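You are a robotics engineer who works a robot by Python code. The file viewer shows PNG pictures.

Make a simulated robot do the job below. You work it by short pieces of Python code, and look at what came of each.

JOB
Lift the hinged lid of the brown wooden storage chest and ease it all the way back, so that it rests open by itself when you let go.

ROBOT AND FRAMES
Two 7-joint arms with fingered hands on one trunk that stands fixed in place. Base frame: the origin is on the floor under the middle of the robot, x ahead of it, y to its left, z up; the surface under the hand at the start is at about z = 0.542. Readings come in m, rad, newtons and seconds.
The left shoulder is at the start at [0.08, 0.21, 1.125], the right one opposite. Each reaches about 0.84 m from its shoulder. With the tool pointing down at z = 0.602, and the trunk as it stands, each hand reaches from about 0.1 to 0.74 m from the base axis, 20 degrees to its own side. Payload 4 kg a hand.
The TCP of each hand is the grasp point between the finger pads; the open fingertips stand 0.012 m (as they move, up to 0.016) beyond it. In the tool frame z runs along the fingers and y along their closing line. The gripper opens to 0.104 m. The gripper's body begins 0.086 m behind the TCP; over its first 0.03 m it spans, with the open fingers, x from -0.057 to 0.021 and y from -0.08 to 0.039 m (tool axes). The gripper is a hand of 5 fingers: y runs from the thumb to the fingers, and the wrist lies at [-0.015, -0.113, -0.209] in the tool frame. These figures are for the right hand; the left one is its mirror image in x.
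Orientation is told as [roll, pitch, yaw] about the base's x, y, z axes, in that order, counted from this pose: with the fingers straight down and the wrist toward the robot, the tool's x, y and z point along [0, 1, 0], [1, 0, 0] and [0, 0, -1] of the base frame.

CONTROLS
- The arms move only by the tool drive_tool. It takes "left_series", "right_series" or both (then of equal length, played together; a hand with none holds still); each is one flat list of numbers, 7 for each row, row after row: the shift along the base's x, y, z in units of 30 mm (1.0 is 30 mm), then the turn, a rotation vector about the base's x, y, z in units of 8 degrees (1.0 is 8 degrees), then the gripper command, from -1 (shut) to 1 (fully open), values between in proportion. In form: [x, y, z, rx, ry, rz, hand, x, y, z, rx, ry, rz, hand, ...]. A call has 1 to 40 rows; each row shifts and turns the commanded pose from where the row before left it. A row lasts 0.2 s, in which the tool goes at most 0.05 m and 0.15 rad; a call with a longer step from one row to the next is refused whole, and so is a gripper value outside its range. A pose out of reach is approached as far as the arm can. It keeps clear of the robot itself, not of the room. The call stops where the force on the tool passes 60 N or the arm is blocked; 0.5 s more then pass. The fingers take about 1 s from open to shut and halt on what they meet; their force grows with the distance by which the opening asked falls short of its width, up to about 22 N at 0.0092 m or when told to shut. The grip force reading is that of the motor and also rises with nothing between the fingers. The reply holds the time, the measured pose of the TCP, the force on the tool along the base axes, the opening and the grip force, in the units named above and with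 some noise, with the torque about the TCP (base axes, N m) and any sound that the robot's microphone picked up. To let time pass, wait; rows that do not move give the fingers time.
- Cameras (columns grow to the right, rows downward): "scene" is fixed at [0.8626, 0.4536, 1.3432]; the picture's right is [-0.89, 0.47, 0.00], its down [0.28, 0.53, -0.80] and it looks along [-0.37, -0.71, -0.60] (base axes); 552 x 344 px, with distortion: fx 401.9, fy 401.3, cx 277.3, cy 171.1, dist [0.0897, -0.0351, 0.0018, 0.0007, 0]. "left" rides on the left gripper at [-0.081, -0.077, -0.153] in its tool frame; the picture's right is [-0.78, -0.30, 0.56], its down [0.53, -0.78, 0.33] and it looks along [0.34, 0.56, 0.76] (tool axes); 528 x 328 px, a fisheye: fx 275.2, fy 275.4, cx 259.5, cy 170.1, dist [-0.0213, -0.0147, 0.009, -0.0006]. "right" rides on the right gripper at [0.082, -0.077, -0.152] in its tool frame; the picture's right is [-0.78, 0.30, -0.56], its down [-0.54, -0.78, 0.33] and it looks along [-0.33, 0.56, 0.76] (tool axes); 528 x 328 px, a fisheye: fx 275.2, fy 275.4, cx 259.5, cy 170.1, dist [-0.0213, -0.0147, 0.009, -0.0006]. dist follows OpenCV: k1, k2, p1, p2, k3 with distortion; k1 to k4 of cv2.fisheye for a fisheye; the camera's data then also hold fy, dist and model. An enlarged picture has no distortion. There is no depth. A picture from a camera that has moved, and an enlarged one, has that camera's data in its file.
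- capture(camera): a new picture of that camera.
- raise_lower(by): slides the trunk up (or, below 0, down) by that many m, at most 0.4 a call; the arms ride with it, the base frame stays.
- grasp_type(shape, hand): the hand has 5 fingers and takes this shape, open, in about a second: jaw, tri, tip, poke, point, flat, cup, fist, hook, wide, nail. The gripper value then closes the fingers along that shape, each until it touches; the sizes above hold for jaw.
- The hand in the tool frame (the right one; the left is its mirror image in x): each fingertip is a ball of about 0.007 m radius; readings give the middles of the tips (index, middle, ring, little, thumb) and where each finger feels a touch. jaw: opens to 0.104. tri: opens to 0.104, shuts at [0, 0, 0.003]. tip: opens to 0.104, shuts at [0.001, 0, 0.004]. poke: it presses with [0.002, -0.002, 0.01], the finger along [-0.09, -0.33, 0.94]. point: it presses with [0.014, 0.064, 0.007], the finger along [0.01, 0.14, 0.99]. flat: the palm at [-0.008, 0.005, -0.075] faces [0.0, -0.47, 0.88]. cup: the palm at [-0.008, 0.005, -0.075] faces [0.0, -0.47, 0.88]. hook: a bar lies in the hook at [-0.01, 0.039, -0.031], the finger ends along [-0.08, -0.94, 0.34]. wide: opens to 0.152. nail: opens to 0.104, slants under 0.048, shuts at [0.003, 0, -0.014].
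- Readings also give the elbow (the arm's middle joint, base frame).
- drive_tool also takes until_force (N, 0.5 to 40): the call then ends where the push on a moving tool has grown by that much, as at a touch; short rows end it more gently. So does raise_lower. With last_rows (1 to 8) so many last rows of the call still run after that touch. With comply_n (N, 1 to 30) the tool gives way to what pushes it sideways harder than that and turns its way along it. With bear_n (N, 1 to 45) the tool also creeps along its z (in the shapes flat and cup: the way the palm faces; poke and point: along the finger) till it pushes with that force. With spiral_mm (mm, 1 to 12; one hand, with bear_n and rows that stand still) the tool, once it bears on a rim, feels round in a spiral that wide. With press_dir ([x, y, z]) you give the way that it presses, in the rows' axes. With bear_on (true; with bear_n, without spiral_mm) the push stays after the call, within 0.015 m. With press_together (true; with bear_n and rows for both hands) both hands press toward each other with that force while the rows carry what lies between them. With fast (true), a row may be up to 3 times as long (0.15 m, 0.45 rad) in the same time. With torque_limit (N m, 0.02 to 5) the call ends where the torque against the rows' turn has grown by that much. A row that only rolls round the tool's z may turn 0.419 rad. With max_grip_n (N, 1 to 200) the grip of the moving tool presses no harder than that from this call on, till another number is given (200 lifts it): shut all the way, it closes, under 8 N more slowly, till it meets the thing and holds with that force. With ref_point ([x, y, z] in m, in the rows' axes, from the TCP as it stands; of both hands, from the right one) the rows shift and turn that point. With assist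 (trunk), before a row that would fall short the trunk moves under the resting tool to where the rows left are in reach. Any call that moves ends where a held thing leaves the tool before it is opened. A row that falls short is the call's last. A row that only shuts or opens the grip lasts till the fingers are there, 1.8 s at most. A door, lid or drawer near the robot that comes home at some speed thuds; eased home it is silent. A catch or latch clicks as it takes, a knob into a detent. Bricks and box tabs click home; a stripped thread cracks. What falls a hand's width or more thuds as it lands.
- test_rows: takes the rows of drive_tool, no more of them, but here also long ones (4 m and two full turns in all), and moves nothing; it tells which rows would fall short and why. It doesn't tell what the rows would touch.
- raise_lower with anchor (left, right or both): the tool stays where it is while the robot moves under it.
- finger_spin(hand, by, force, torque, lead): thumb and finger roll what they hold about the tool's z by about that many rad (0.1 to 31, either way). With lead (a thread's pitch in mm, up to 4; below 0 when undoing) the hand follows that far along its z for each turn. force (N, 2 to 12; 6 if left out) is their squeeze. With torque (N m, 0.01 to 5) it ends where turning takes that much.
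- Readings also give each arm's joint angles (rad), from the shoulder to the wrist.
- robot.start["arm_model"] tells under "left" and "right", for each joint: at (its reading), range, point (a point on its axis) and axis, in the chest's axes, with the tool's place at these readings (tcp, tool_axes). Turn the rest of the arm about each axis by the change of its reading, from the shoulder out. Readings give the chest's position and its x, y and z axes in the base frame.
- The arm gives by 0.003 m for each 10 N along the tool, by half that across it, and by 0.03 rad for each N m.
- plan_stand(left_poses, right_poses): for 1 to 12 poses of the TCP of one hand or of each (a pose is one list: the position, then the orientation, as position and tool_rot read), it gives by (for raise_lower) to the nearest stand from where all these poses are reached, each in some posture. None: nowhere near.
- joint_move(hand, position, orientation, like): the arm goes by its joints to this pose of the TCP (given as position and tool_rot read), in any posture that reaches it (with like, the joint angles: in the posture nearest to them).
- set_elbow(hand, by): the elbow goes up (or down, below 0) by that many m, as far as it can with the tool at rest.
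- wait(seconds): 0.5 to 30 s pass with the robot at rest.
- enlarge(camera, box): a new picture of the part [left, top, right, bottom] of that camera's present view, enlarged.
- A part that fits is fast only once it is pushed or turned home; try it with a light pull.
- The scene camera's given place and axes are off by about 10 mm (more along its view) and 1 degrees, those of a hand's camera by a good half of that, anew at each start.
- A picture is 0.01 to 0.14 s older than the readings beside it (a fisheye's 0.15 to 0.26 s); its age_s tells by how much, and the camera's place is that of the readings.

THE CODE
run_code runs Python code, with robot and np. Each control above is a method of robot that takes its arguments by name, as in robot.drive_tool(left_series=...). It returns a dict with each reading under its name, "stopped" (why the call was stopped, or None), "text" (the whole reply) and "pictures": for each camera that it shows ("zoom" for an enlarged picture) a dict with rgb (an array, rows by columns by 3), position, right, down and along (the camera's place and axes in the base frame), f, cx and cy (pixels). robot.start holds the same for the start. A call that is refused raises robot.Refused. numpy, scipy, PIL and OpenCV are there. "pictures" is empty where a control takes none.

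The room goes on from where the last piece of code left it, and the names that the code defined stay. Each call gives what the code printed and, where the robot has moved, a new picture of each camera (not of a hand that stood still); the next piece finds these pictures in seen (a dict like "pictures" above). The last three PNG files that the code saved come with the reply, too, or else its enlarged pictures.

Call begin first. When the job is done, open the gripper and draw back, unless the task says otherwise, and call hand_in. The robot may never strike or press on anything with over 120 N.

Request:
begin()

```text
The code runs in /workdir/runs/start0.
time_s: 0.0
left_position: [0.5642, 0.1804, 1.0537]
left_tool_rot: [0.0, 0.001, 0.0]
left_wrist_force: [0.5, -0.3, 0.8]
left_ft_torque: [-0.01, -0.04, -0.02]
left_gripper_width: 0.1036
left_gripper_force: 0.1
left_shape: jaw
left_fingertips: [[-0.0053, 0.0582, 0.0022], [0.0105, 0.0592, 0.0043], [0.0279, 0.0602, -0.0003], [0.0442, 0.0569, -0.0186], [-0.0004, -0.0591, 0.0021]]
left_joint angles: [-0.325, 1.189, 0.377, 1.587, -0.426, -2.016, -0.272]
left_elbow: [0.3353, 0.1143, 0.9945]
right_position: [0.53, -0.2759, 1.0556]
right_tool_rot: [0.0, 0.002, -0.001]
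right_wrist_force: [-0.4, 0.4, 0.2]
right_ft_torque: [-0.04, -0.01, 0.0]
right_gripper_width: 0.1036
right_gripper_force: 0.1
right_shape: jaw
right_fingertips: [[0.0064, 0.0582, 0.0026], [-0.0112, 0.0592, 0.0031], [-0.0283, 0.0588, 0.0002], [-0.0428, 0.0566, -0.0193], [-0.0004, -0.0589, 0.0018]]
right_joint angles: [0.606, 1.206, -0.466, 1.677, 0.672, -2.016, 0.272]
right_elbow: [0.3013, -0.369, 1.0012]
trunk travel left (down, up): [-0.5, 0.34]
chest position: [0.0036, -0.001, 1.1255]
chest axes: [[1.0, 0.0004, -0.0031], [-0.0004, 1.0, 0.0007], [0.0031, -0.0007, 1.0]]
at 0 s; pictures: scene, right, left
```

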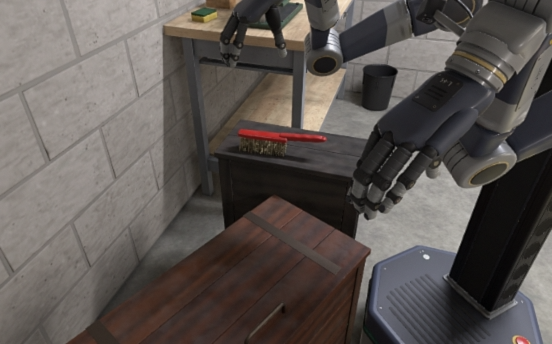

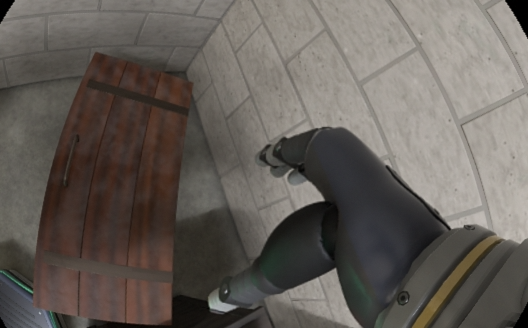

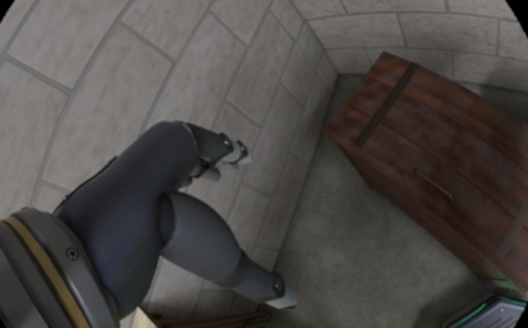

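```python
import cv2, json
from PIL import Image
print(robot.start.keys())
for k,p in robot.start['pictures'].items():
    print(k, {a:(b if a!='rgb' else b.shape) for a,b in p.items()})
print(robot.start['arm_model'])
for k,p in robot.start['pictures'].items():
    Image.fromarray(p['rgb']).resize((p['rgb'].shape[1]*3,p['rgb'].shape[0]*3),Image.LANCZOS).save(f'{k}0.png')
```

```text
dict_keys(['stopped', 'text', 'time_s', 'left_position', 'left_tool_rot', 'left_wrist_force', 'left_ft_torque', 'left_gripper_width', 'left_gripper_force', 'left_shape', 'left_fingertips', 'left_joint angles', 'left_elbow', 'right_position', 'right_tool_rot', 'right_wrist_force', 'right_ft_torque', 'right_gripper_width', 'right_gripper_force', 'right_shape', 'right_fingertips', 'right_joint angles', 'right_elbow', 'trunk travel left (down, up)', 'chest position', 'chest axes', 'pictures', 'arm_model'])
scene {'position': array([0.8626, 0.4536, 1.3432]), 'right': array([-0.8852,  0.4653,  0.    ]), 'down': array([ 0.2803,  0.5332, -0.7982]), 'along': array([-0.3714, -0.7065, -0.6024]), 'f': 401.9, 'cx': 277.3, 'cy': 171.1, 'fy': 401.3, 'dist': array([ 0.0897, -0.0351,  0.0018,  0.0007,  0.    ]), 'model': 'radial', 'age_s': 0.091, 'rgb': (344, 552, 3)}
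right {'position': array([ 0.4531, -0.1945,  1.2079]), 'right': array([ 0.2961, -0.7768,  0.5559]), 'down': array([-0.7762, -0.5347, -0.3337]), 'along': array([ 0.5565, -0.3327, -0.7613]), 'f': 275.2, 'cx': 259.5, 'cy': 170.1, 'fy': 275.4, 'dist': array([-0.0213, -0.0147,  0.009 , -0.0006]), 'model': 'fisheye', 'age_s': 0.198, 'rgb': (328, 528, 3)}
left {'position': array([0.488 , 0.0988, 1.2043]), 'right': array([-0.2955, -0.776 , -0.5571]), 'down': array([-0.7769,  0.5346, -0.3325]), 'along': array([ 0.5559,  0.3346, -0.7609]), 'f': 275.2, 'cx': 259.5, 'cy': 170.1, 'fy': 275.4, 'dist': array([-0.0213, -0.0147,  0.009 , -0.0006]), 'model': 'fisheye', 'age_s': 0.188, 'rgb': (328, 528, 3)}
{'left': {'at': [-0.32463, 1.18822, 0.37751, 1.58633, -0.42621, -2.01638, -0.27279], 'range': [[-1.8675, 1.8675], [-1.15192, 2.16421], [-2.56563, 2.56563], [0.03491, 2.56563], [-2.86234, 2.86234], [-2.00713, 2.00713], [-3.00197, 3.00197]], 'point': [[0.0763, 0.2109, 0.0702], [0.0765, 0.2108, 0.0002], [0.1558, 0.1842, -0.0331], [0.3318, 0.1172, -0.1282], [0.3553, 0.1464, -0.0376], [0.4431, 0.1962, 0.1397], [0.4855, 0.1962, 0.084]], 'axis': [[-0.0031, 0.0007, 1.0], [-0.3189, -0.9478, -0.0003], [-0.8804, 0.2962, 0.3703], [-0.1671, -0.9246, 0.3422], [-0.4301, -0.2439, -0.8692], [0.2147, -0.9628, 0.164], [-0.6059, 0.0004, 0.7956]], 'slides': [False, False, False, False, False, False, False], 'tcp': [0.5576, 0.1811, -0.0689], 'tool_axes': [[-0.0004, 1.0, -0.0008], [1.0, 0.0004, 0.0051], [0.0051, -0.0008, -1.0]]}, 'right': {'at': [0.60633, 1.20567, -0.4653, 1.67691, 0.67248, -2.01586, 0.27157], 'range': [[-1.8675, 1.8675], [-1.15192, 2.16421], [-2.56563, 2.56563], [0.03491, 2.56563], [-2.86234, 2.86234], [-2.00713, 2.00713], [-3.00197, 3.00197]], 'point': [[0.0763, -0.2091, 0.0705], [0.0765, -0.2092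, 0.0005], [0.1457, -0.2571, -0.0314], [0.2968, -0.3727, -0.1225], [0.3218, -0.3392, -0.0338], [0.4097, -0.2896, 0.1435], [0.4521, -0.2897, 0.0878]], 'axis': [[0.0031, -0.0007, -1.0], [-0.5698, -0.8218, -0.0012], [0.7687, -0.5325, -0.3543], [-0.3789, -0.8254, 0.4185], [0.4309, 0.2429, 0.8691], [0.2138, -0.9632, 0.1632], [0.6058, -0.0003, -0.7956]], 'slides': [False, False, False, False, False, False, False], 'tcp': [0.5242, -0.2747, -0.0652], 'tool_axes': [[-0.0005, 1.0, -0.0007], [1.0, 0.0005, 0.005], [0.005, -0.0007, -1.0]]}}
at 0 s; pictures: scene0.png, right0.png, left0.png
```

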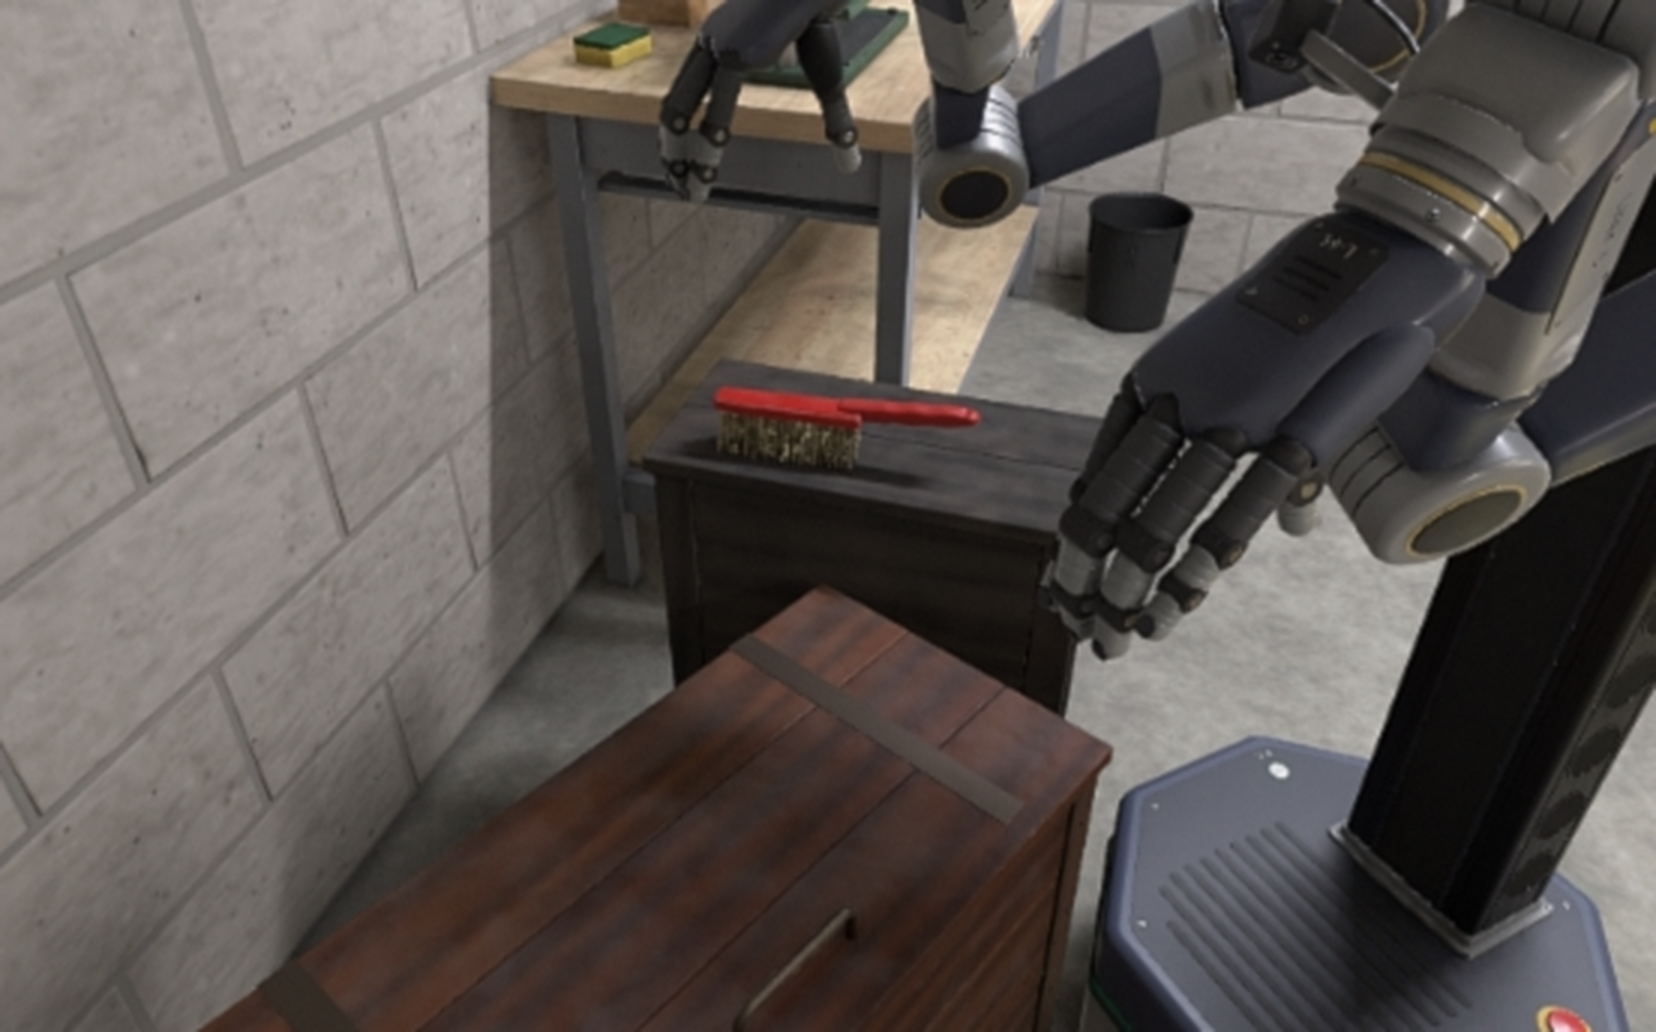

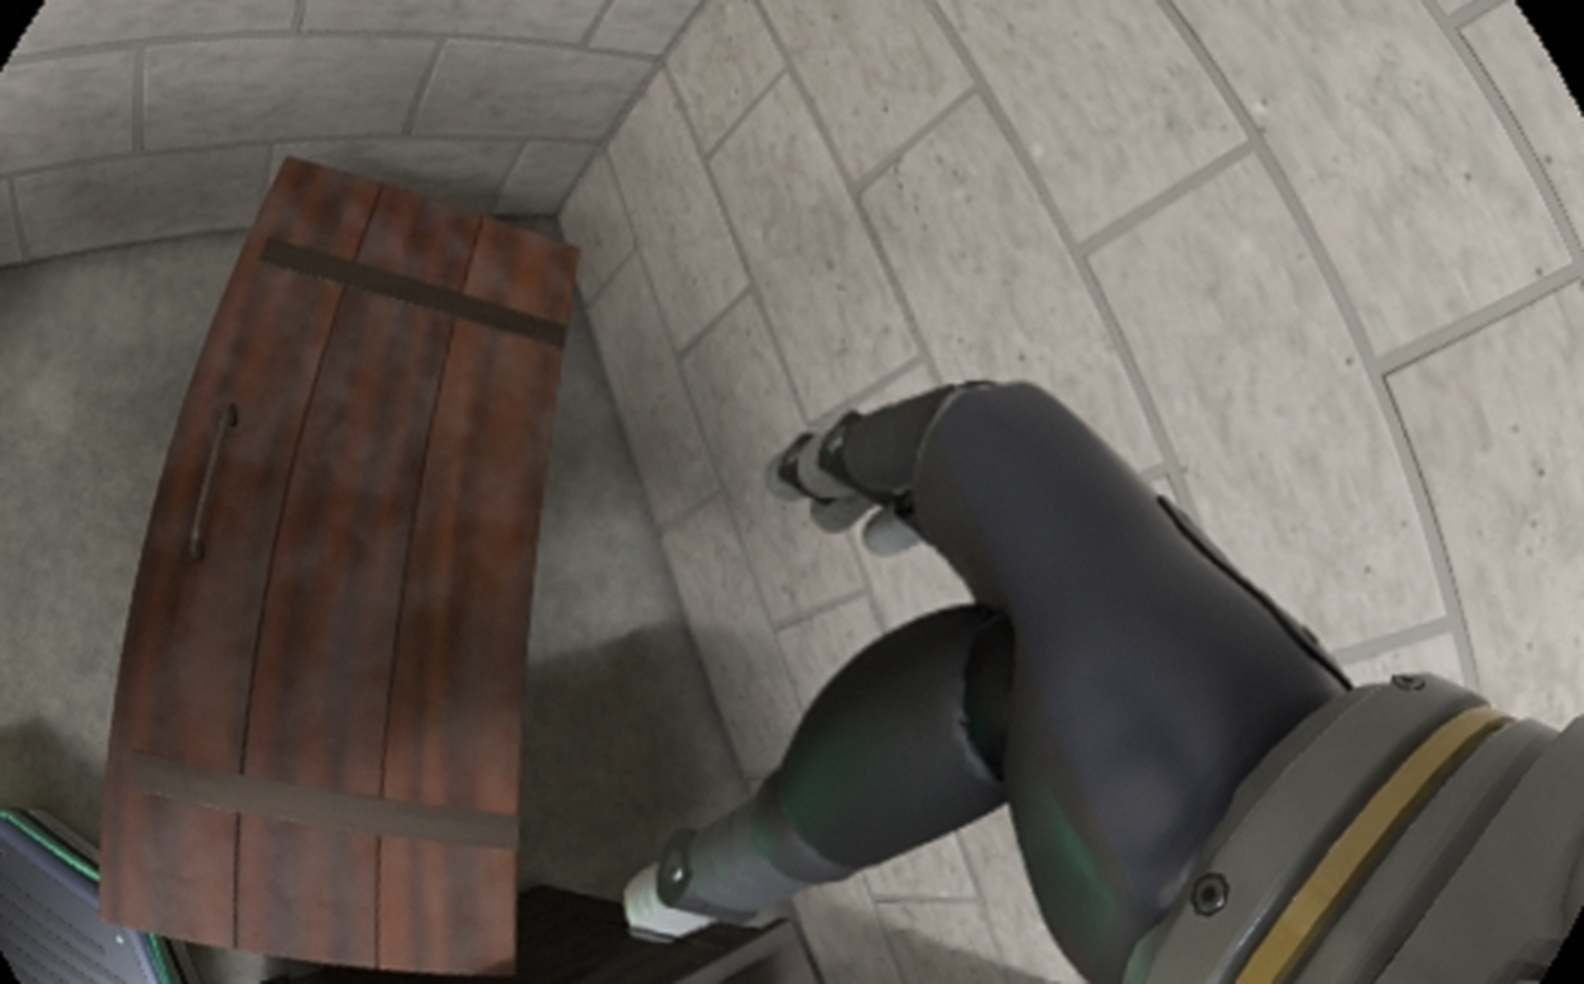

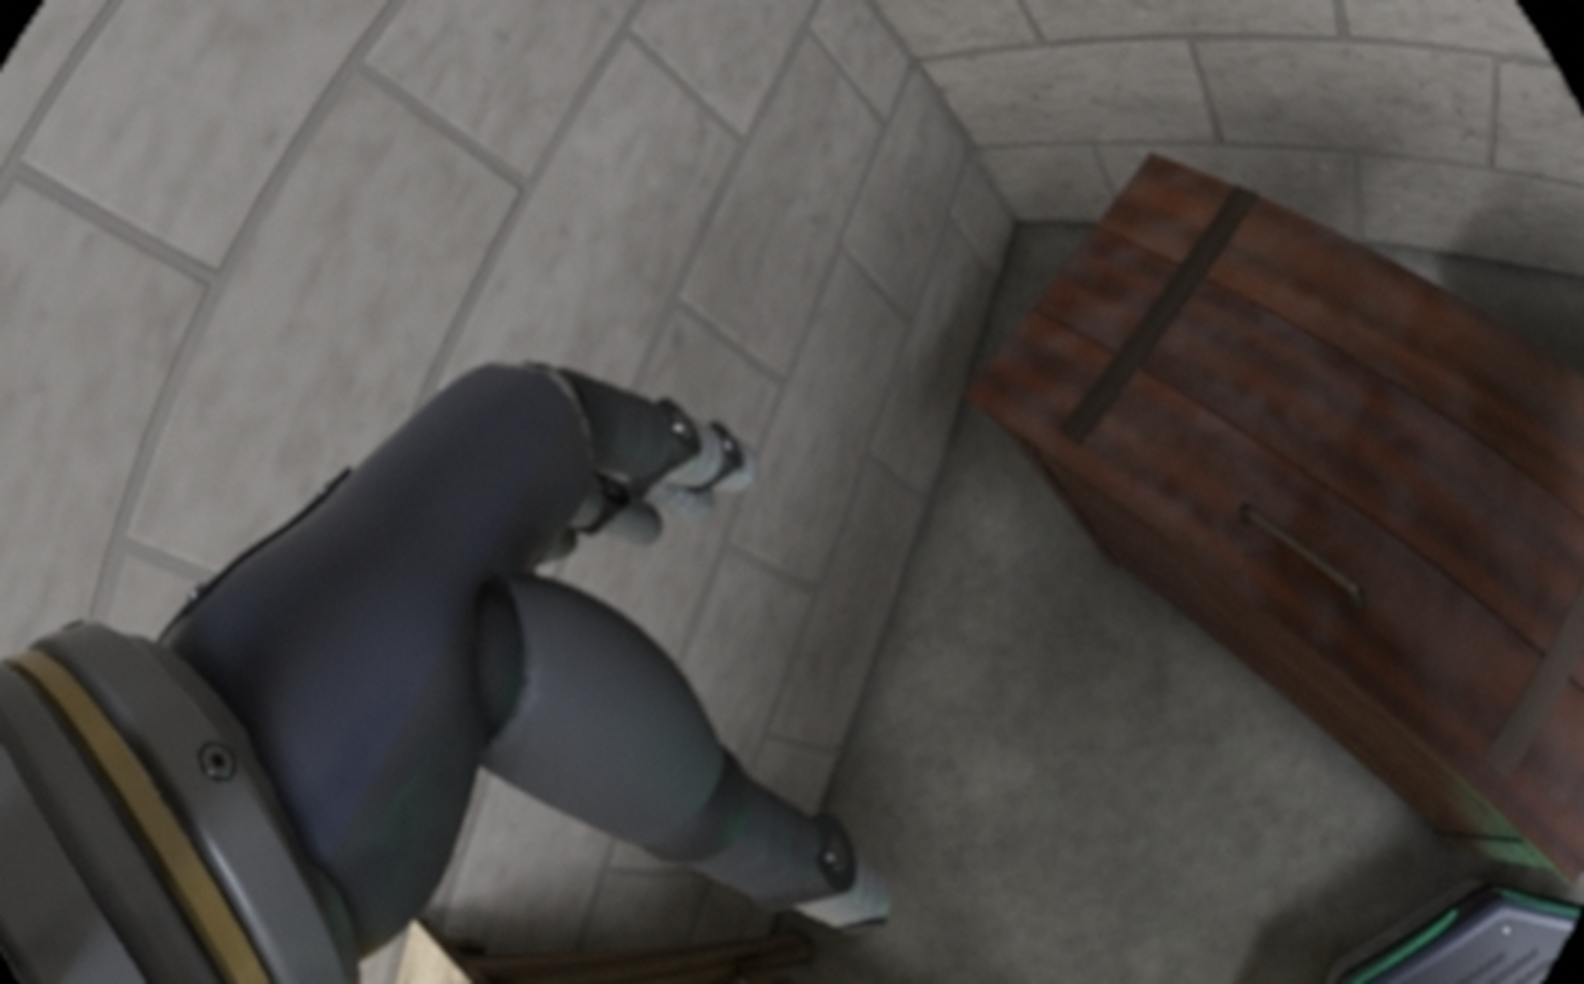

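```python
def ray(p,u,v):
    K=np.array([[p['f'],0,p['cx']],[0,p.get('fy',p['f']),p['cy']],[0,0,1.]])
    pt=np.array([[[u,v]]],float)
    m=p.get('model')
    if m=='fisheye':
        x=(u-p['cx'])/p['f']; y=(v-p['cy'])/p['fy']; td=np.hypot(x,y); k=p['dist']; th=td
        for i in range(20):
            th=td/(1+k[0]*th**2+k[1]*th**4+k[2]*th**6+k[3]*th**8)
        d=np.array([np.sin(th)*x/td,np.sin(th)*y/td,np.cos(th)])
    elif m=='radial':
        x,y=cv2.undistortPoints(pt,K,np.array(p['dist']))[0,0]; d=np.array([x,y,1])
    else:
        d=np.array([(u-p['cx'])/p['f'],(v-p['cy'])/p.get('fy',p['f']),1])
    d=d[0]*np.array(p['right'])+d[1]*np.array(p['down'])+d[2]*np.array(p['along'])
    return np.array(p['position']),d/np.linalg.norm(d)
def proj(p,X):
    X=np.array(X,float)-p['position']; c=np.array([X@p['right'],X@p['down'],X@p['along']])
    m=p.get('model')
    if m=='fisheye':
        r=np.hypot(c[0],c[1]); th=np.arctan2(r,c[2]); k=p['dist']
        td=th*(1+k[0]*th**2+k[1]*th**4+k[2]*th**6+k[3]*th**8)
        return np.array([p['cx']+p['f']*td*c[0]/r,p['cy']+p['fy']*td*c[1]/r])
    x,y=c[0]/c[2],c[1]/c[2]
    if m=='radial':
        k1,k2,p1,p2,k3=p['dist']; r2=x*x+y*y; s=1+k1*r2+k2*r2*r2+k3*r2**3
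        x,y=x*s+2*p1*x*y+p2*(r2+2*x*x), y*s+p1*(r2+2*y*y)+2*p2*x*y
    return np.array([p['cx']+p['f']*x,p['cy']+p.get('fy',p['f'])*y])
def tri(rs):
    A=np.zeros((3,3));b=np.zeros(3)
    for o,d in rs:
        M=np.eye(3)-np.outer(d,d);A+=M;b+=M@o
    X=np.linalg.solve(A,b)
    return X,[round(float(np.linalg.norm(np.cross(X-o,d))),4) for o,d in rs]
def onz(r,z):
    o,d=r; return o+d*(z-o[2])/d[2]
np.set_printoptions(precision=4,suppress=True)
P0=robot.start['pictures']
def r3(c,u,v,P=P0): return ray(P[c],(u+.5)/3-.5,(v+.5)/3-.5)
pts={'far-left-front':[('right',289,156),('left',968,398)],
'far-left-back':[('right',580,249),('left',1151,153)],
'near right front':[('right',100,918),('scene',1112,750)],
'near right back':[('right',515,975),('scene',822,587)],
'h left':[('right',229,408),('left',1247,512)],
'h right':[('right',194,553),('left',1357,592),('scene',848,912)],
'room corner':[('right',558,216),('left',1017,222)],
}
for k,v in pts.items():
    print(k,*tri([r3(*a) for a in v]),[onz(r3(*a),0.542) for a in v])
```

```text
far-left-front [0.9499 0.1588 0.5511] [0.0008, 0.0008] [array([0.9578, 0.1638, 0.542 ]), array([0.9553, 0.1596, 0.542 ])]
far-left-back [ 1.0727 -0.1558  0.5498] [0.0019, 0.0019] [array([ 1.0775, -0.1553,  0.542 ]), array([ 1.0823, -0.1595,  0.542 ])]
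near right front [ 0.2848 -0.0925  0.5084] [0.0042, 0.0042] [array([ 0.2893, -0.0953,  0.542 ]), array([ 0.3123, -0.0716,  0.542 ])]
near right back [ 0.4108 -0.4295  0.496 ] [0.0008, 0.0008] [array([ 0.4129, -0.4139,  0.542 ]), array([ 0.4359, -0.382 ,  0.542 ])]
h left [0.69   0.008  0.5809] [0.0014, 0.0014] [array([0.7031, 0.0206, 0.542 ]), array([0.7042, 0.0021, 0.542 ])]
h right [ 0.5903 -0.0345  0.5453] [0.0087, 0.0069, 0.0035] [array([ 0.5835, -0.0293,  0.542 ]), array([ 0.5954, -0.0407,  0.542 ]), array([ 0.5928, -0.0351,  0.542 ])]
room corner [ 1.5519 -0.0541  0.0727] [0.002, 0.002] [array([ 1.0993, -0.1122,  0.542 ]), array([1.1091, 0.0095, 0.542 ])]
at 0 s; pictures: none, as the robot has not moved
```

```python
Z={}
for c,box in [('scene',[220,274,332,344]),('right',[20,120,130,200]),('left',[380,150,490,220])]:
    r=robot.enlarge(camera=c,box=box); Z[c]=r['pictures']['zoom']
    print(c,{a:(b if a!='rgb' else b.shape) for a,b in Z[c].items()})
```

```text
scene {'position': array([0.8626, 0.4536, 1.3432]), 'right': array([-0.8852,  0.4653,  0.    ]), 'down': array([ 0.2803,  0.5332, -0.7982]), 'along': array([-0.3714, -0.7065, -0.6024]), 'f': 1995.9, 'cx': 282.4, 'cy': -503.1, 'age_s': 0.091, 'rgb': (347, 552, 3)}
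right {'position': array([ 0.4531, -0.1945,  1.2079]), 'right': array([ 0.2961, -0.7768,  0.5559]), 'down': array([-0.7762, -0.5347, -0.3337]), 'along': array([ 0.5565, -0.3327, -0.7613]), 'f': 707.2, 'cx': 890.0, 'cy': 302.1, 'age_s': 0.198, 'rgb': (528, 528, 3)}
left {'position': array([0.488 , 0.0988, 1.2043]), 'right': array([-0.2955, -0.776 , -0.5571]), 'down': array([-0.7769,  0.5346, -0.3325]), 'along': array([ 0.5559,  0.3346, -0.7609]), 'f': 753.9, 'cx': -355.5, 'cy': 206.1, 'age_s': 0.188, 'rgb': (528, 528, 3)}
at 0 s; pictures: 002_zoom.png, 003_zoom.png, 004_zoom.png
```

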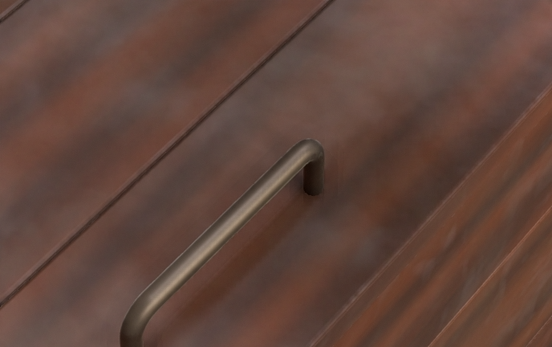

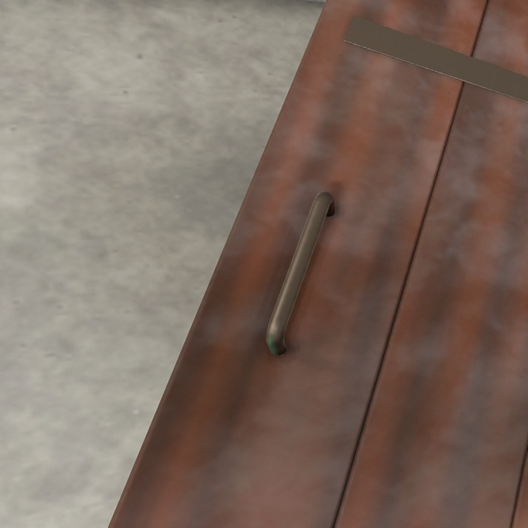

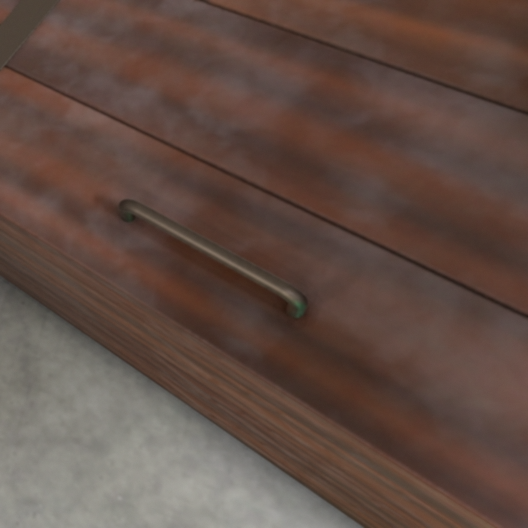

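```python
from scipy.spatial.transform import Rotation as Rot
R0=np.array([[0,1,0],[1,0,0],[0,0,-1.]]).T
def rpy2R(r): return Rot.from_euler('xyz',r).as_matrix()@R0
def R2rpy(R): return Rot.from_matrix(R@R0.T).as_euler('xyz')
def rv(ax,deg): return Rot.from_rotvec(np.array(ax,float)*np.radians(deg)).as_matrix()
yaw=np.radians(20.7); a=np.array([np.cos(yaw),np.sin(yaw),0]); n=np.array([-np.sin(yaw),np.cos(yaw),0]); ez=np.array([0,0,1.])
Hc=np.array([0.642,-0.013,0.572]); hinge=Hc-0.28*n; hinge[2]=0.52
def pose_at(th,Rs,frac=1.0):
    return hinge+rv(a,th)@(Hc-hinge), rv(a,th*frac)@Rs
RA=rpy2R([0,0,yaw+np.pi/2]); RB=rpy2R([0,0,yaw-np.pi/2])
for nm,Rs in [('A',RA),('B',RB)]:
  for tilt,frac in [(0,1),(-20,1),(0,0.6),(20,0.6)]:
    ps=[]
    for th in np.linspace(0,110,8):
        p,R=pose_at(th,rv(a,tilt)@Rs,frac); ps.append(list(map(float,p))+list(map(float,R2rpy(R))))
    for h in ['right','left']:
        try:
            r=robot.plan_stand(**{h+'_poses':ps}); print(nm,tilt,frac,h,r['text'])
        except Exception as e: print(nm,h,'ERR',e)
```

```text
A 0 1 right by: None
A 0 1 left by: None
solution.py:74: UserWarning: Gimbal lock detected. Setting third angle to zero since it is not possible to uniquely determine all angles.
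A -20 1 right by: None
A -20 1 left by: None
A 0 0.6 right by: None
A 0 0.6 left by: None
A 20 0.6 right by: None
A 20 0.6 left by: None
B 0 1 right by: None
B 0 1 left by: None
B -20 1 right by: None
B -20 1 left by: None
B 0 0.6 right by: None
B 0 0.6 left by: None
B 20 0.6 right by: None
B 20 0.6 left by: None
at 0 s; pictures: scene
```

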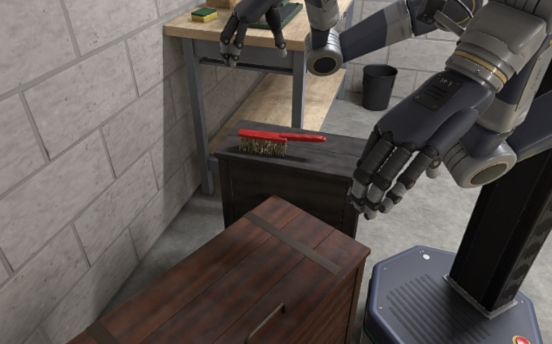

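```python
from scipy.optimize import least_squares
AM=robot.start['arm_model']
CH0=np.array(robot.start['chest position']); CAX=np.array(robot.start['chest axes']).T
def fk(h,q,dz=0.):
    m=AM[h]; R=np.eye(3); t=np.zeros(3); P=[]
    for i in range(7):
        ax=np.array(m['axis'][i]); ax=ax/np.linalg.norm(ax); p=np.array(m['point'][i])
        P.append(R@p+t)
        Ri=Rot.from_rotvec(ax*(q[i]-m['at'][i])).as_matrix()
        t=t+R@(p-Ri@p); R=R@Ri
    T=R@np.array(m['tcp'])+t; RT=R@np.array(m['tool_axes']).T
    o=CH0+np.array([0,0,dz])
    return CAX@T+o, CAX@RT, [CAX@p+o for p in P]
def ik(h,p,R,q0,dz=0.,w=0.003,marg=0.03):
    rg=np.array(AM[h]['range']); lo=rg[:,0]+marg; hi=rg[:,1]-marg
    q0=np.clip(q0,lo+1e-4,hi-1e-4)
    def f(q):
        T,RT,_=fk(h,q,dz)
        return np.r_[T-p,0.2*Rot.from_matrix(RT@R.T).as_rotvec(),w*(q-q0)]
    s=least_squares(f,q0,bounds=(lo,hi),max_nfev=60)
    return s.x,np.linalg.norm(s.fun[:6])
for h in ['left','right']:
    T,RT,P=fk(h,robot.start[h+'_joint angles']); print(h,T,R2rpy(RT),P[1],P[3],P[5])
    print(max(np.linalg.norm(fk(h,[0,0,0,e,0,0,0])[2][5]-fk(h,[0,0,0,e,0,0,0])[2][1]) for e in np.linspace(0.035,1,30)))
    for e in [0.035,0.3,0.6,1.0,1.5,2,2.56]:
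        PP=fk(h,[0,0,0,e,0,0,0])[2]; print(e,np.linalg.norm(PP[5]-PP[1]),PP[3],PP[5])
def wrist(h,p,R): return p+R@np.array([-0.015 if h=='right' else 0.015,-0.113,-0.209])
# left hand on the handle: horizontal distance of wrist from shoulder
for fwd in [0,15,25]:
  for tilt in [0,-15,-25]:
    out=[]
    for th in [0,10,20,30,40,50]:
        p,R=pose_at(th,rv(a,tilt)@rv(n,-fwd)@RB,1.0); w=wrist('left',p-0.01*a,R)
        out.append((round(float(np.linalg.norm((w-[0.08,0.21,0])[:2])),3),round(float(w[2]),2)))
    print(fwd,tilt,out)
```

```text
left [0.561  0.1801 1.0556] [-0.0005 -0.0039  0.001 ] [0.08   0.2098 1.1256] [0.335  0.1163 0.9966] [0.4467 0.1951 1.2643]
0.5992560630730915
0.035 0.5992560630730915 [0.06   0.2099 0.8256] [0.0905 0.2098 0.5264]
0.3 0.5873377168323446 [0.06   0.2099 0.8256] [0.1678 0.2098 0.5449]
0.6 0.5614378725837094 [0.06   0.2099 0.8256] [0.2459 0.2099 0.5892]
1.0 0.5074328831195243 [0.06   0.2099 0.8256] [0.3233 0.2099 0.6803]
1.5 0.4118092044059258 [0.06   0.2099 0.8256] [0.3607 0.21   0.8243]
2 0.29058121815741267 [0.06   0.2099 0.8256] [0.3245 0.21   0.9686]
2.56 0.13375977744183865 [0.06   0.2099 0.8256] [0.2082 0.2099 1.0872]
right [ 0.5277 -0.2753  1.0585] [-0.0007 -0.0019  0.0007] [ 0.0802 -0.2102  1.1256] [ 0.3003 -0.3735  1.0019] [ 0.4139 -0.2902  1.2676]
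0.5992107164827384
0.035 0.5992107164827384 [ 0.0602 -0.2102  0.8256] [ 0.0907 -0.2101  0.5265]
0.3 0.5872848508781886 [ 0.0602 -0.2102  0.8256] [ 0.168  -0.2101  0.5449]
0.6 0.5613776189610288 [ 0.0602 -0.2102  0.8256] [ 0.2461 -0.2101  0.5893]
1.0 0.5073649085914734 [ 0.0602 -0.2102  0.8256] [ 0.3235 -0.21    0.6804]
1.5 0.4117354155694227 [ 0.0602 -0.2102  0.8256] [ 0.3609 -0.21    0.8244]
2 0.29050620296517116 [ 0.0602 -0.2102  0.8256] [ 0.3247 -0.21    0.9687]
2.56 0.13368891924861592 [ 0.0602 -0.2102  0.8256] [ 0.2083 -0.2101  1.0873]
0 0 [(0.539, 0.78), (0.569, 0.85), (0.608, 0.9), (0.657, 0.94), (0.715, 0.97), (0.779, 0.99)]
0 -15 [(0.514, 0.74), (0.537, 0.82), (0.57, 0.88), (0.614, 0.94), (0.668, 0.98), (0.731, 1.0)]
0 -25 [(0.501, 0.71), (0.52, 0.79), (0.549, 0.86), (0.588, 0.92), (0.639, 0.97), (0.699, 1.01)]
15 0 [(0.494, 0.78), (0.526, 0.84), (0.568, 0.9), (0.62, 0.94), (0.68, 0.97), (0.747, 0.99)]
15 -15 [(0.467, 0.74), (0.492, 0.81), (0.528, 0.88), (0.574, 0.93), (0.631, 0.97), (0.697, 1.0)]
15 -25 [(0.453, 0.71), (0.474, 0.79), (0.505, 0.86), (0.547, 0.92), (0.601, 0.97), (0.664, 1.0)]
25 0 [(0.467, 0.77), (0.499, 0.83), (0.542, 0.89), (0.594, 0.93), (0.655, 0.96), (0.722, 0.98)]
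25 -15 [(0.439, 0.73), (0.465, 0.8), (0.501, 0.87), (0.549, 0.92), (0.607, 0.96), (0.673, 0.99)]
25 -25 [(0.425, 0.7), (0.446, 0.78), (0.478, 0.85), (0.522, 0.91), (0.576, 0.96), (0.64, 0.99)]
at 0 s; pictures: none, as the robot has not moved
```

```python
print('cab corner',tri([r3('scene',645,462),r3('right',790,922)]))
for z in [0.5,0.55,0.6]:
    print(z,[onz(r3('scene',*p),z) for p in [(645,462),(720,362),(1060,535),(1100,415),(720,450),(980,440)]])
for z in [0.15,0.2,0.25]:
    print('col',z,[onz(r3('scene',*p),z) for p in [(1466,950),(1335,828),(1550,905)]])
last={'r':robot.start}
def st(): return last['r']
def pose(h):
    r=st(); return np.array(r[h+'_position']),rpy2R(r[h+'_tool_rot'])
G={'left':1.0,'right':1.0}
def rows_between(p0,R0_,p1,R1,g,ms=0.03,mr=0.12,nmin=1):
    dp=np.array(p1)-p0; dr=Rot.from_matrix(R1@R0_.T).as_rotvec()
    N=max(nmin,int(np.ceil(max(np.linalg.norm(dp)/ms,np.linalg.norm(dr)/mr))))
    return [list(dp/N/0.03)+list(np.degrees(dr)/N/8)+[g]]*N
def flat(rows): return [float(x) for r in rows for x in r]
def brief(r,hs=('left','right')):
    print('t',r.get('time_s'),'stopped',r['stopped'], [ (k,r[k]) for k in r if 'sound' in k or 'heard' in k])
    for h in hs:
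        print(h,r[h+'_position'],r[h+'_tool_rot'],'F',r[h+'_wrist_force'],'T',r[h+'_ft_torque'],'w',r[h+'_gripper_width'],r[h+'_gripper_force'],'q',r[h+'_joint angles'],'el',r[h+'_elbow'])
def move(h,p1,R1=None,g=None,ms=0.03,mr=0.12,test=False,**kw):
    p0,Rc=pose(h)
    if R1 is None: R1=Rc
    if g is None: g=G[h]
    rows=rows_between(p0,Rc,p1,R1,g,ms,mr)
    if test:
        r=robot.test_rows(**{h+'_series':flat(rows[:40])}); print(r['text']); return r
    G[h]=g
    for i in range(0,len(rows),40):
        r=robot.drive_tool(**{h+'_series':flat(rows[i:i+40])},**kw); last['r']=r
        if r['stopped']: break
    brief(r,[h]); return r
def up(p,name,s=3):
    Image.fromarray(p['rgb']).resize((p['rgb'].shape[1]*s,p['rgb'].shape[0]*s),Image.LANCZOS).save(name)
# candidate views for the right camera
move('right',[0.45,-0.42,0.92],rpy2R([0,0,np.radians(20)]),test=True)
move('left',[0.60,0.06,0.85],rpy2R([0,0,np.radians(-60)]),test=True)
```

```text
cab corner (array([ 0.54  , -0.6084,  0.5943]), [0.0034, 0.0034])
0.5 [array([ 0.4975, -0.7375,  0.5   ]), array([ 0.3178, -0.9206,  0.5   ]), array([ 0.1334, -0.3814,  0.5   ]), array([-0.0635, -0.5639,  0.5   ]), array([ 0.4054, -0.7191,  0.5   ]), array([ 0.1058, -0.587 ,  0.5   ])]
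0.55 [array([ 0.5191, -0.6669,  0.55  ]), array([ 0.3501, -0.8391,  0.55  ]), array([ 0.1766, -0.3319,  0.55  ]), array([-0.0085, -0.5036,  0.55  ]), array([ 0.4325, -0.6495,  0.55  ]), array([ 0.1507, -0.5253,  0.55  ])]
0.6 [array([ 0.5408, -0.5963,  0.6   ]), array([ 0.3824, -0.7576,  0.6   ]), array([ 0.2199, -0.2824,  0.6   ]), array([ 0.0464, -0.4432,  0.6   ]), array([ 0.4596, -0.58  ,  0.6   ]), array([ 0.1956, -0.4636,  0.6   ])]
col 0.15 [array([-0.1165,  0.0709,  0.15  ]), array([-0.1162, -0.1101,  0.15  ]), array([-0.2469,  0.0728,  0.15  ])]
col 0.2 [array([-0.0755,  0.087 ,  0.2   ]), array([-0.0751, -0.0865,  0.2   ]), array([-0.2004,  0.0888,  0.2   ])]
col 0.25 [array([-0.0344,  0.103 ,  0.25  ]), array([-0.0341, -0.0629,  0.25  ]), array([-0.1539,  0.1047,  0.25  ])]
every row is in reach
right fingertips at the last pose, as now bent (base frame): [[0.502, -0.394, 0.918], [0.509, -0.41, 0.917], [0.515, -0.425, 0.921], [0.518, -0.44, 0.94], [0.394, -0.44, 0.919]]
every row is in reach
left fingertips at the last pose, as now bent (base frame): [[0.623, 0.006, 0.847], [0.638, 0.014, 0.846], [0.653, 0.022, 0.85], [0.665, 0.032, 0.869], [0.569, 0.111, 0.848]]
at 0 s; pictures: scene
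```

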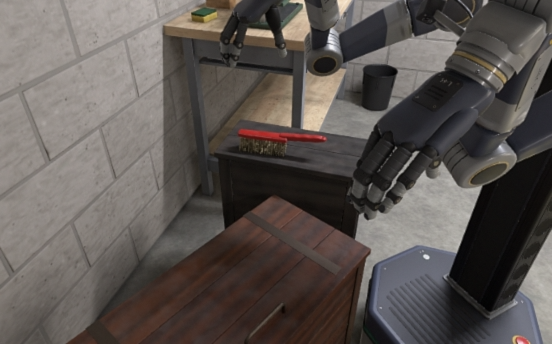

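```python
V={'r0':P0['right'],'l0':P0['left'],'s0':P0['scene']}
move('right',[0.50,-0.55,0.95],rpy2R([0,0,np.radians(55)]),test=True)
move('right',[0.50,-0.55,0.95],rpy2R([0,0,np.radians(55)]))
robot.wait(seconds=0.5)
V['r1']=robot.capture(camera='right')['pictures']['right']; up(V['r1'],'r1.png')
```

```text
every row is in reach
right fingertips at the last pose, as now bent (base frame): [[0.528, -0.498, 0.948], [0.542, -0.507, 0.947], [0.556, -0.517, 0.951], [0.567, -0.527, 0.97], [0.466, -0.598, 0.949]]
t 3.1 stopped None []
right [0.5009, -0.5508, 0.9505] [-0.003, -0.006, 0.963] F [-0.1, 0.7, -0.3] T [0.03, 0.01, -0.01] w 0.1036 0.0 q [1.014, 1.431, -0.593, 0.485, 1.286, -1.855, -1.518] el [0.2247, -0.4655, 1.0651]
at 4 s; pictures: scene, right, r1.png
```

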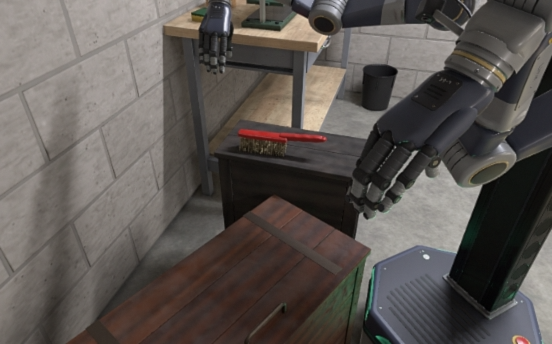

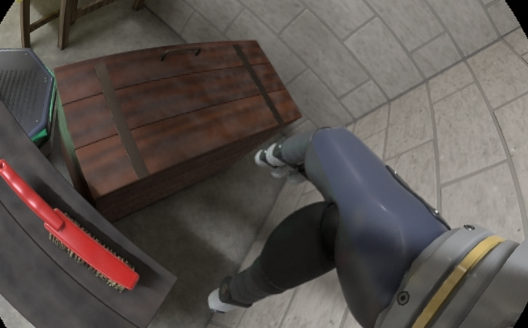

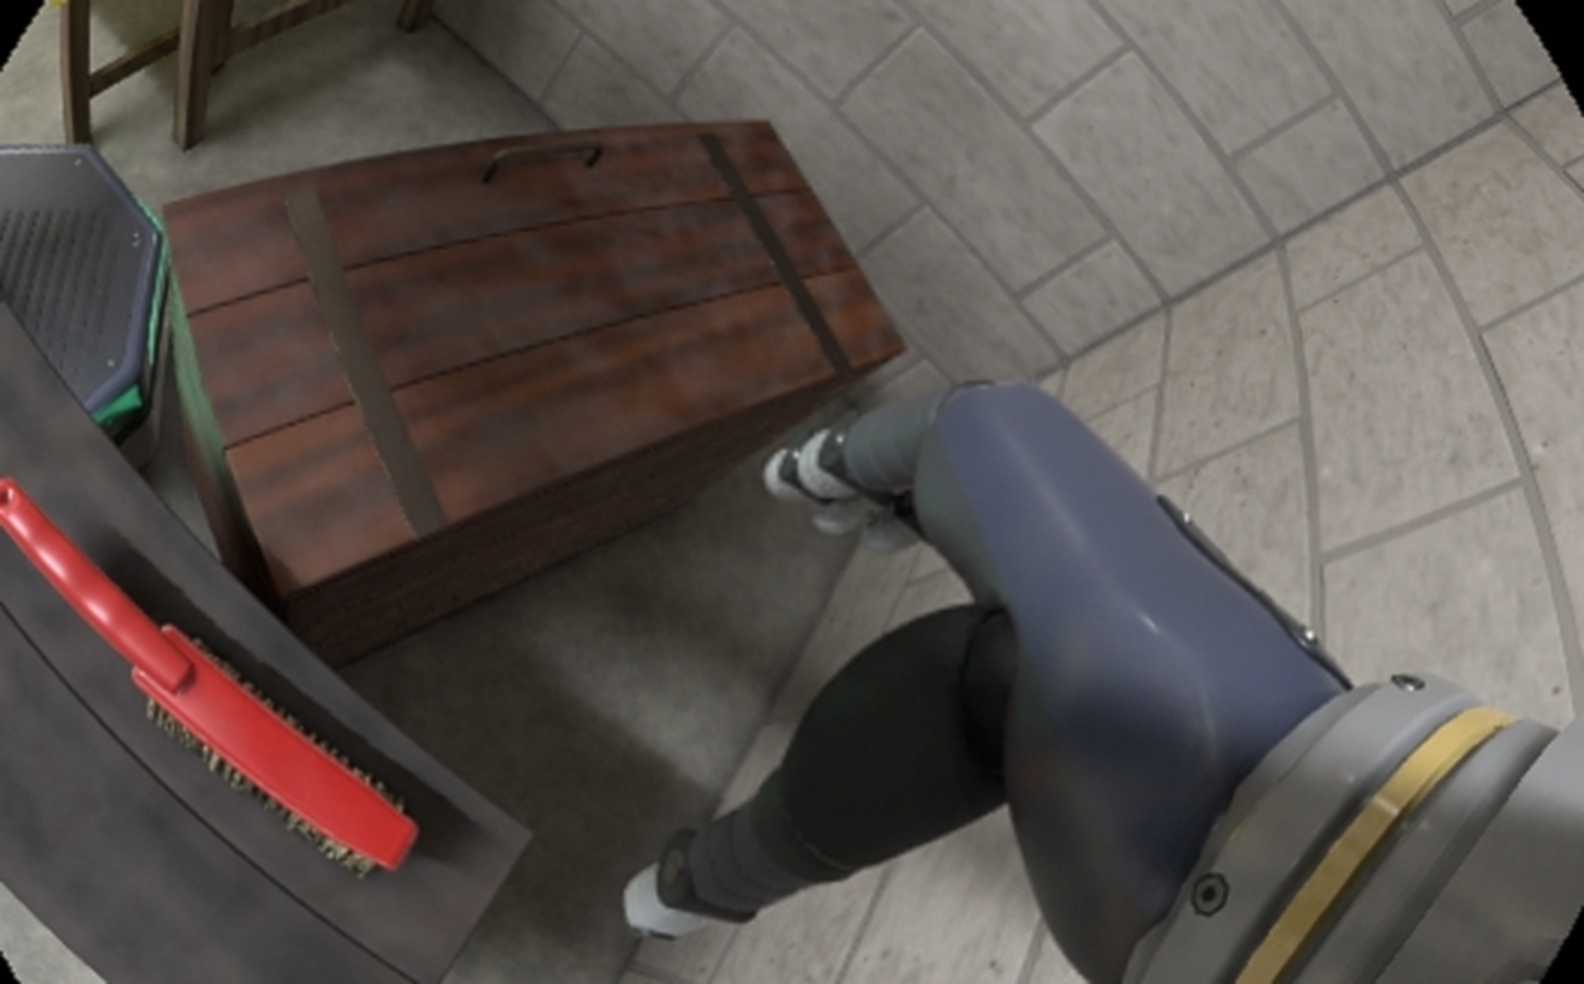

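```python
for k,box in [('r1a',[70,150,170,230]),('r1b',[150,30,215,75]),('r1c',[40,55,110,130])]:
    V[k]=robot.enlarge(camera='right',box=box)['pictures']['zoom']
```

```text
at 4 s; pictures: 030_zoom.png, 031_zoom.png, 032_zoom.png
```

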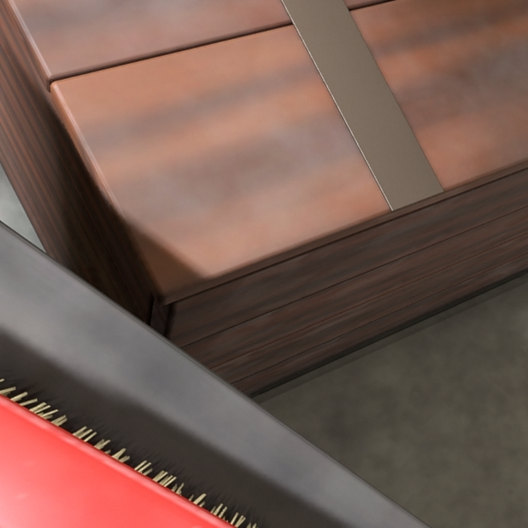

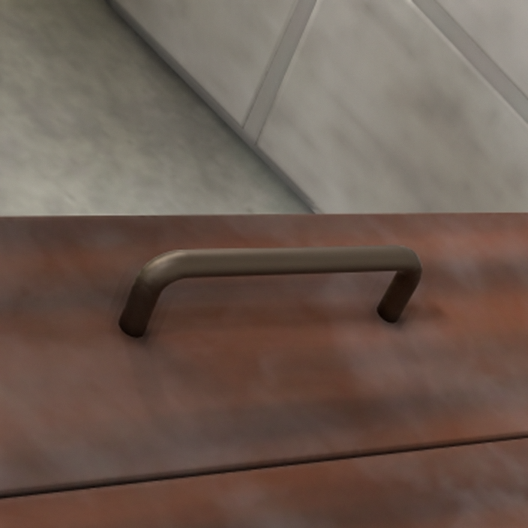

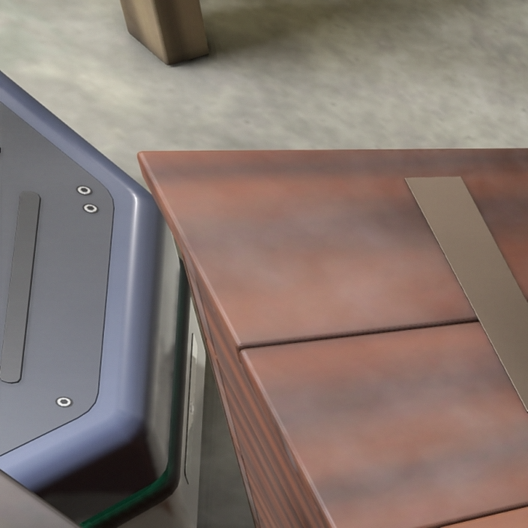

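```python
move('right',[0.36,-0.33,0.88],rpy2R([0,np.radians(-10),np.radians(30)]),test=True)
move('right',[0.36,-0.33,0.88],rpy2R([0,np.radians(-10),np.radians(30)]))
robot.wait(seconds=0.5)
V['r2']=robot.capture(camera='right')['pictures']['right']; up(V['r2'],'r2.png')
V['s0a']=robot.enlarge(camera='scene',box=[310,225,402,285])['pictures']['zoom']; up(V['s0a'],'s0a.png',2)
```

```text
every row is in reach
right fingertips at the last pose, as now bent (base frame): [[0.406, -0.294, 0.887], [0.415, -0.309, 0.886], [0.423, -0.324, 0.89], [0.426, -0.339, 0.908], [0.308, -0.357, 0.868]]
t 6.6 stopped None []
right [0.3585, -0.3289, 0.8799] [0.009, -0.173, 0.524] F [0.5, 0.2, -0.3] T [-0.02, 0.05, -0.01] w 0.1036 0.1 q [1.557, 0.389, -0.733, 2.096, 1.121, -1.834, -0.716] el [0.068, -0.3088, 0.8417]
at 7 s; pictures: scene, right, r2.png, s0a.png
```

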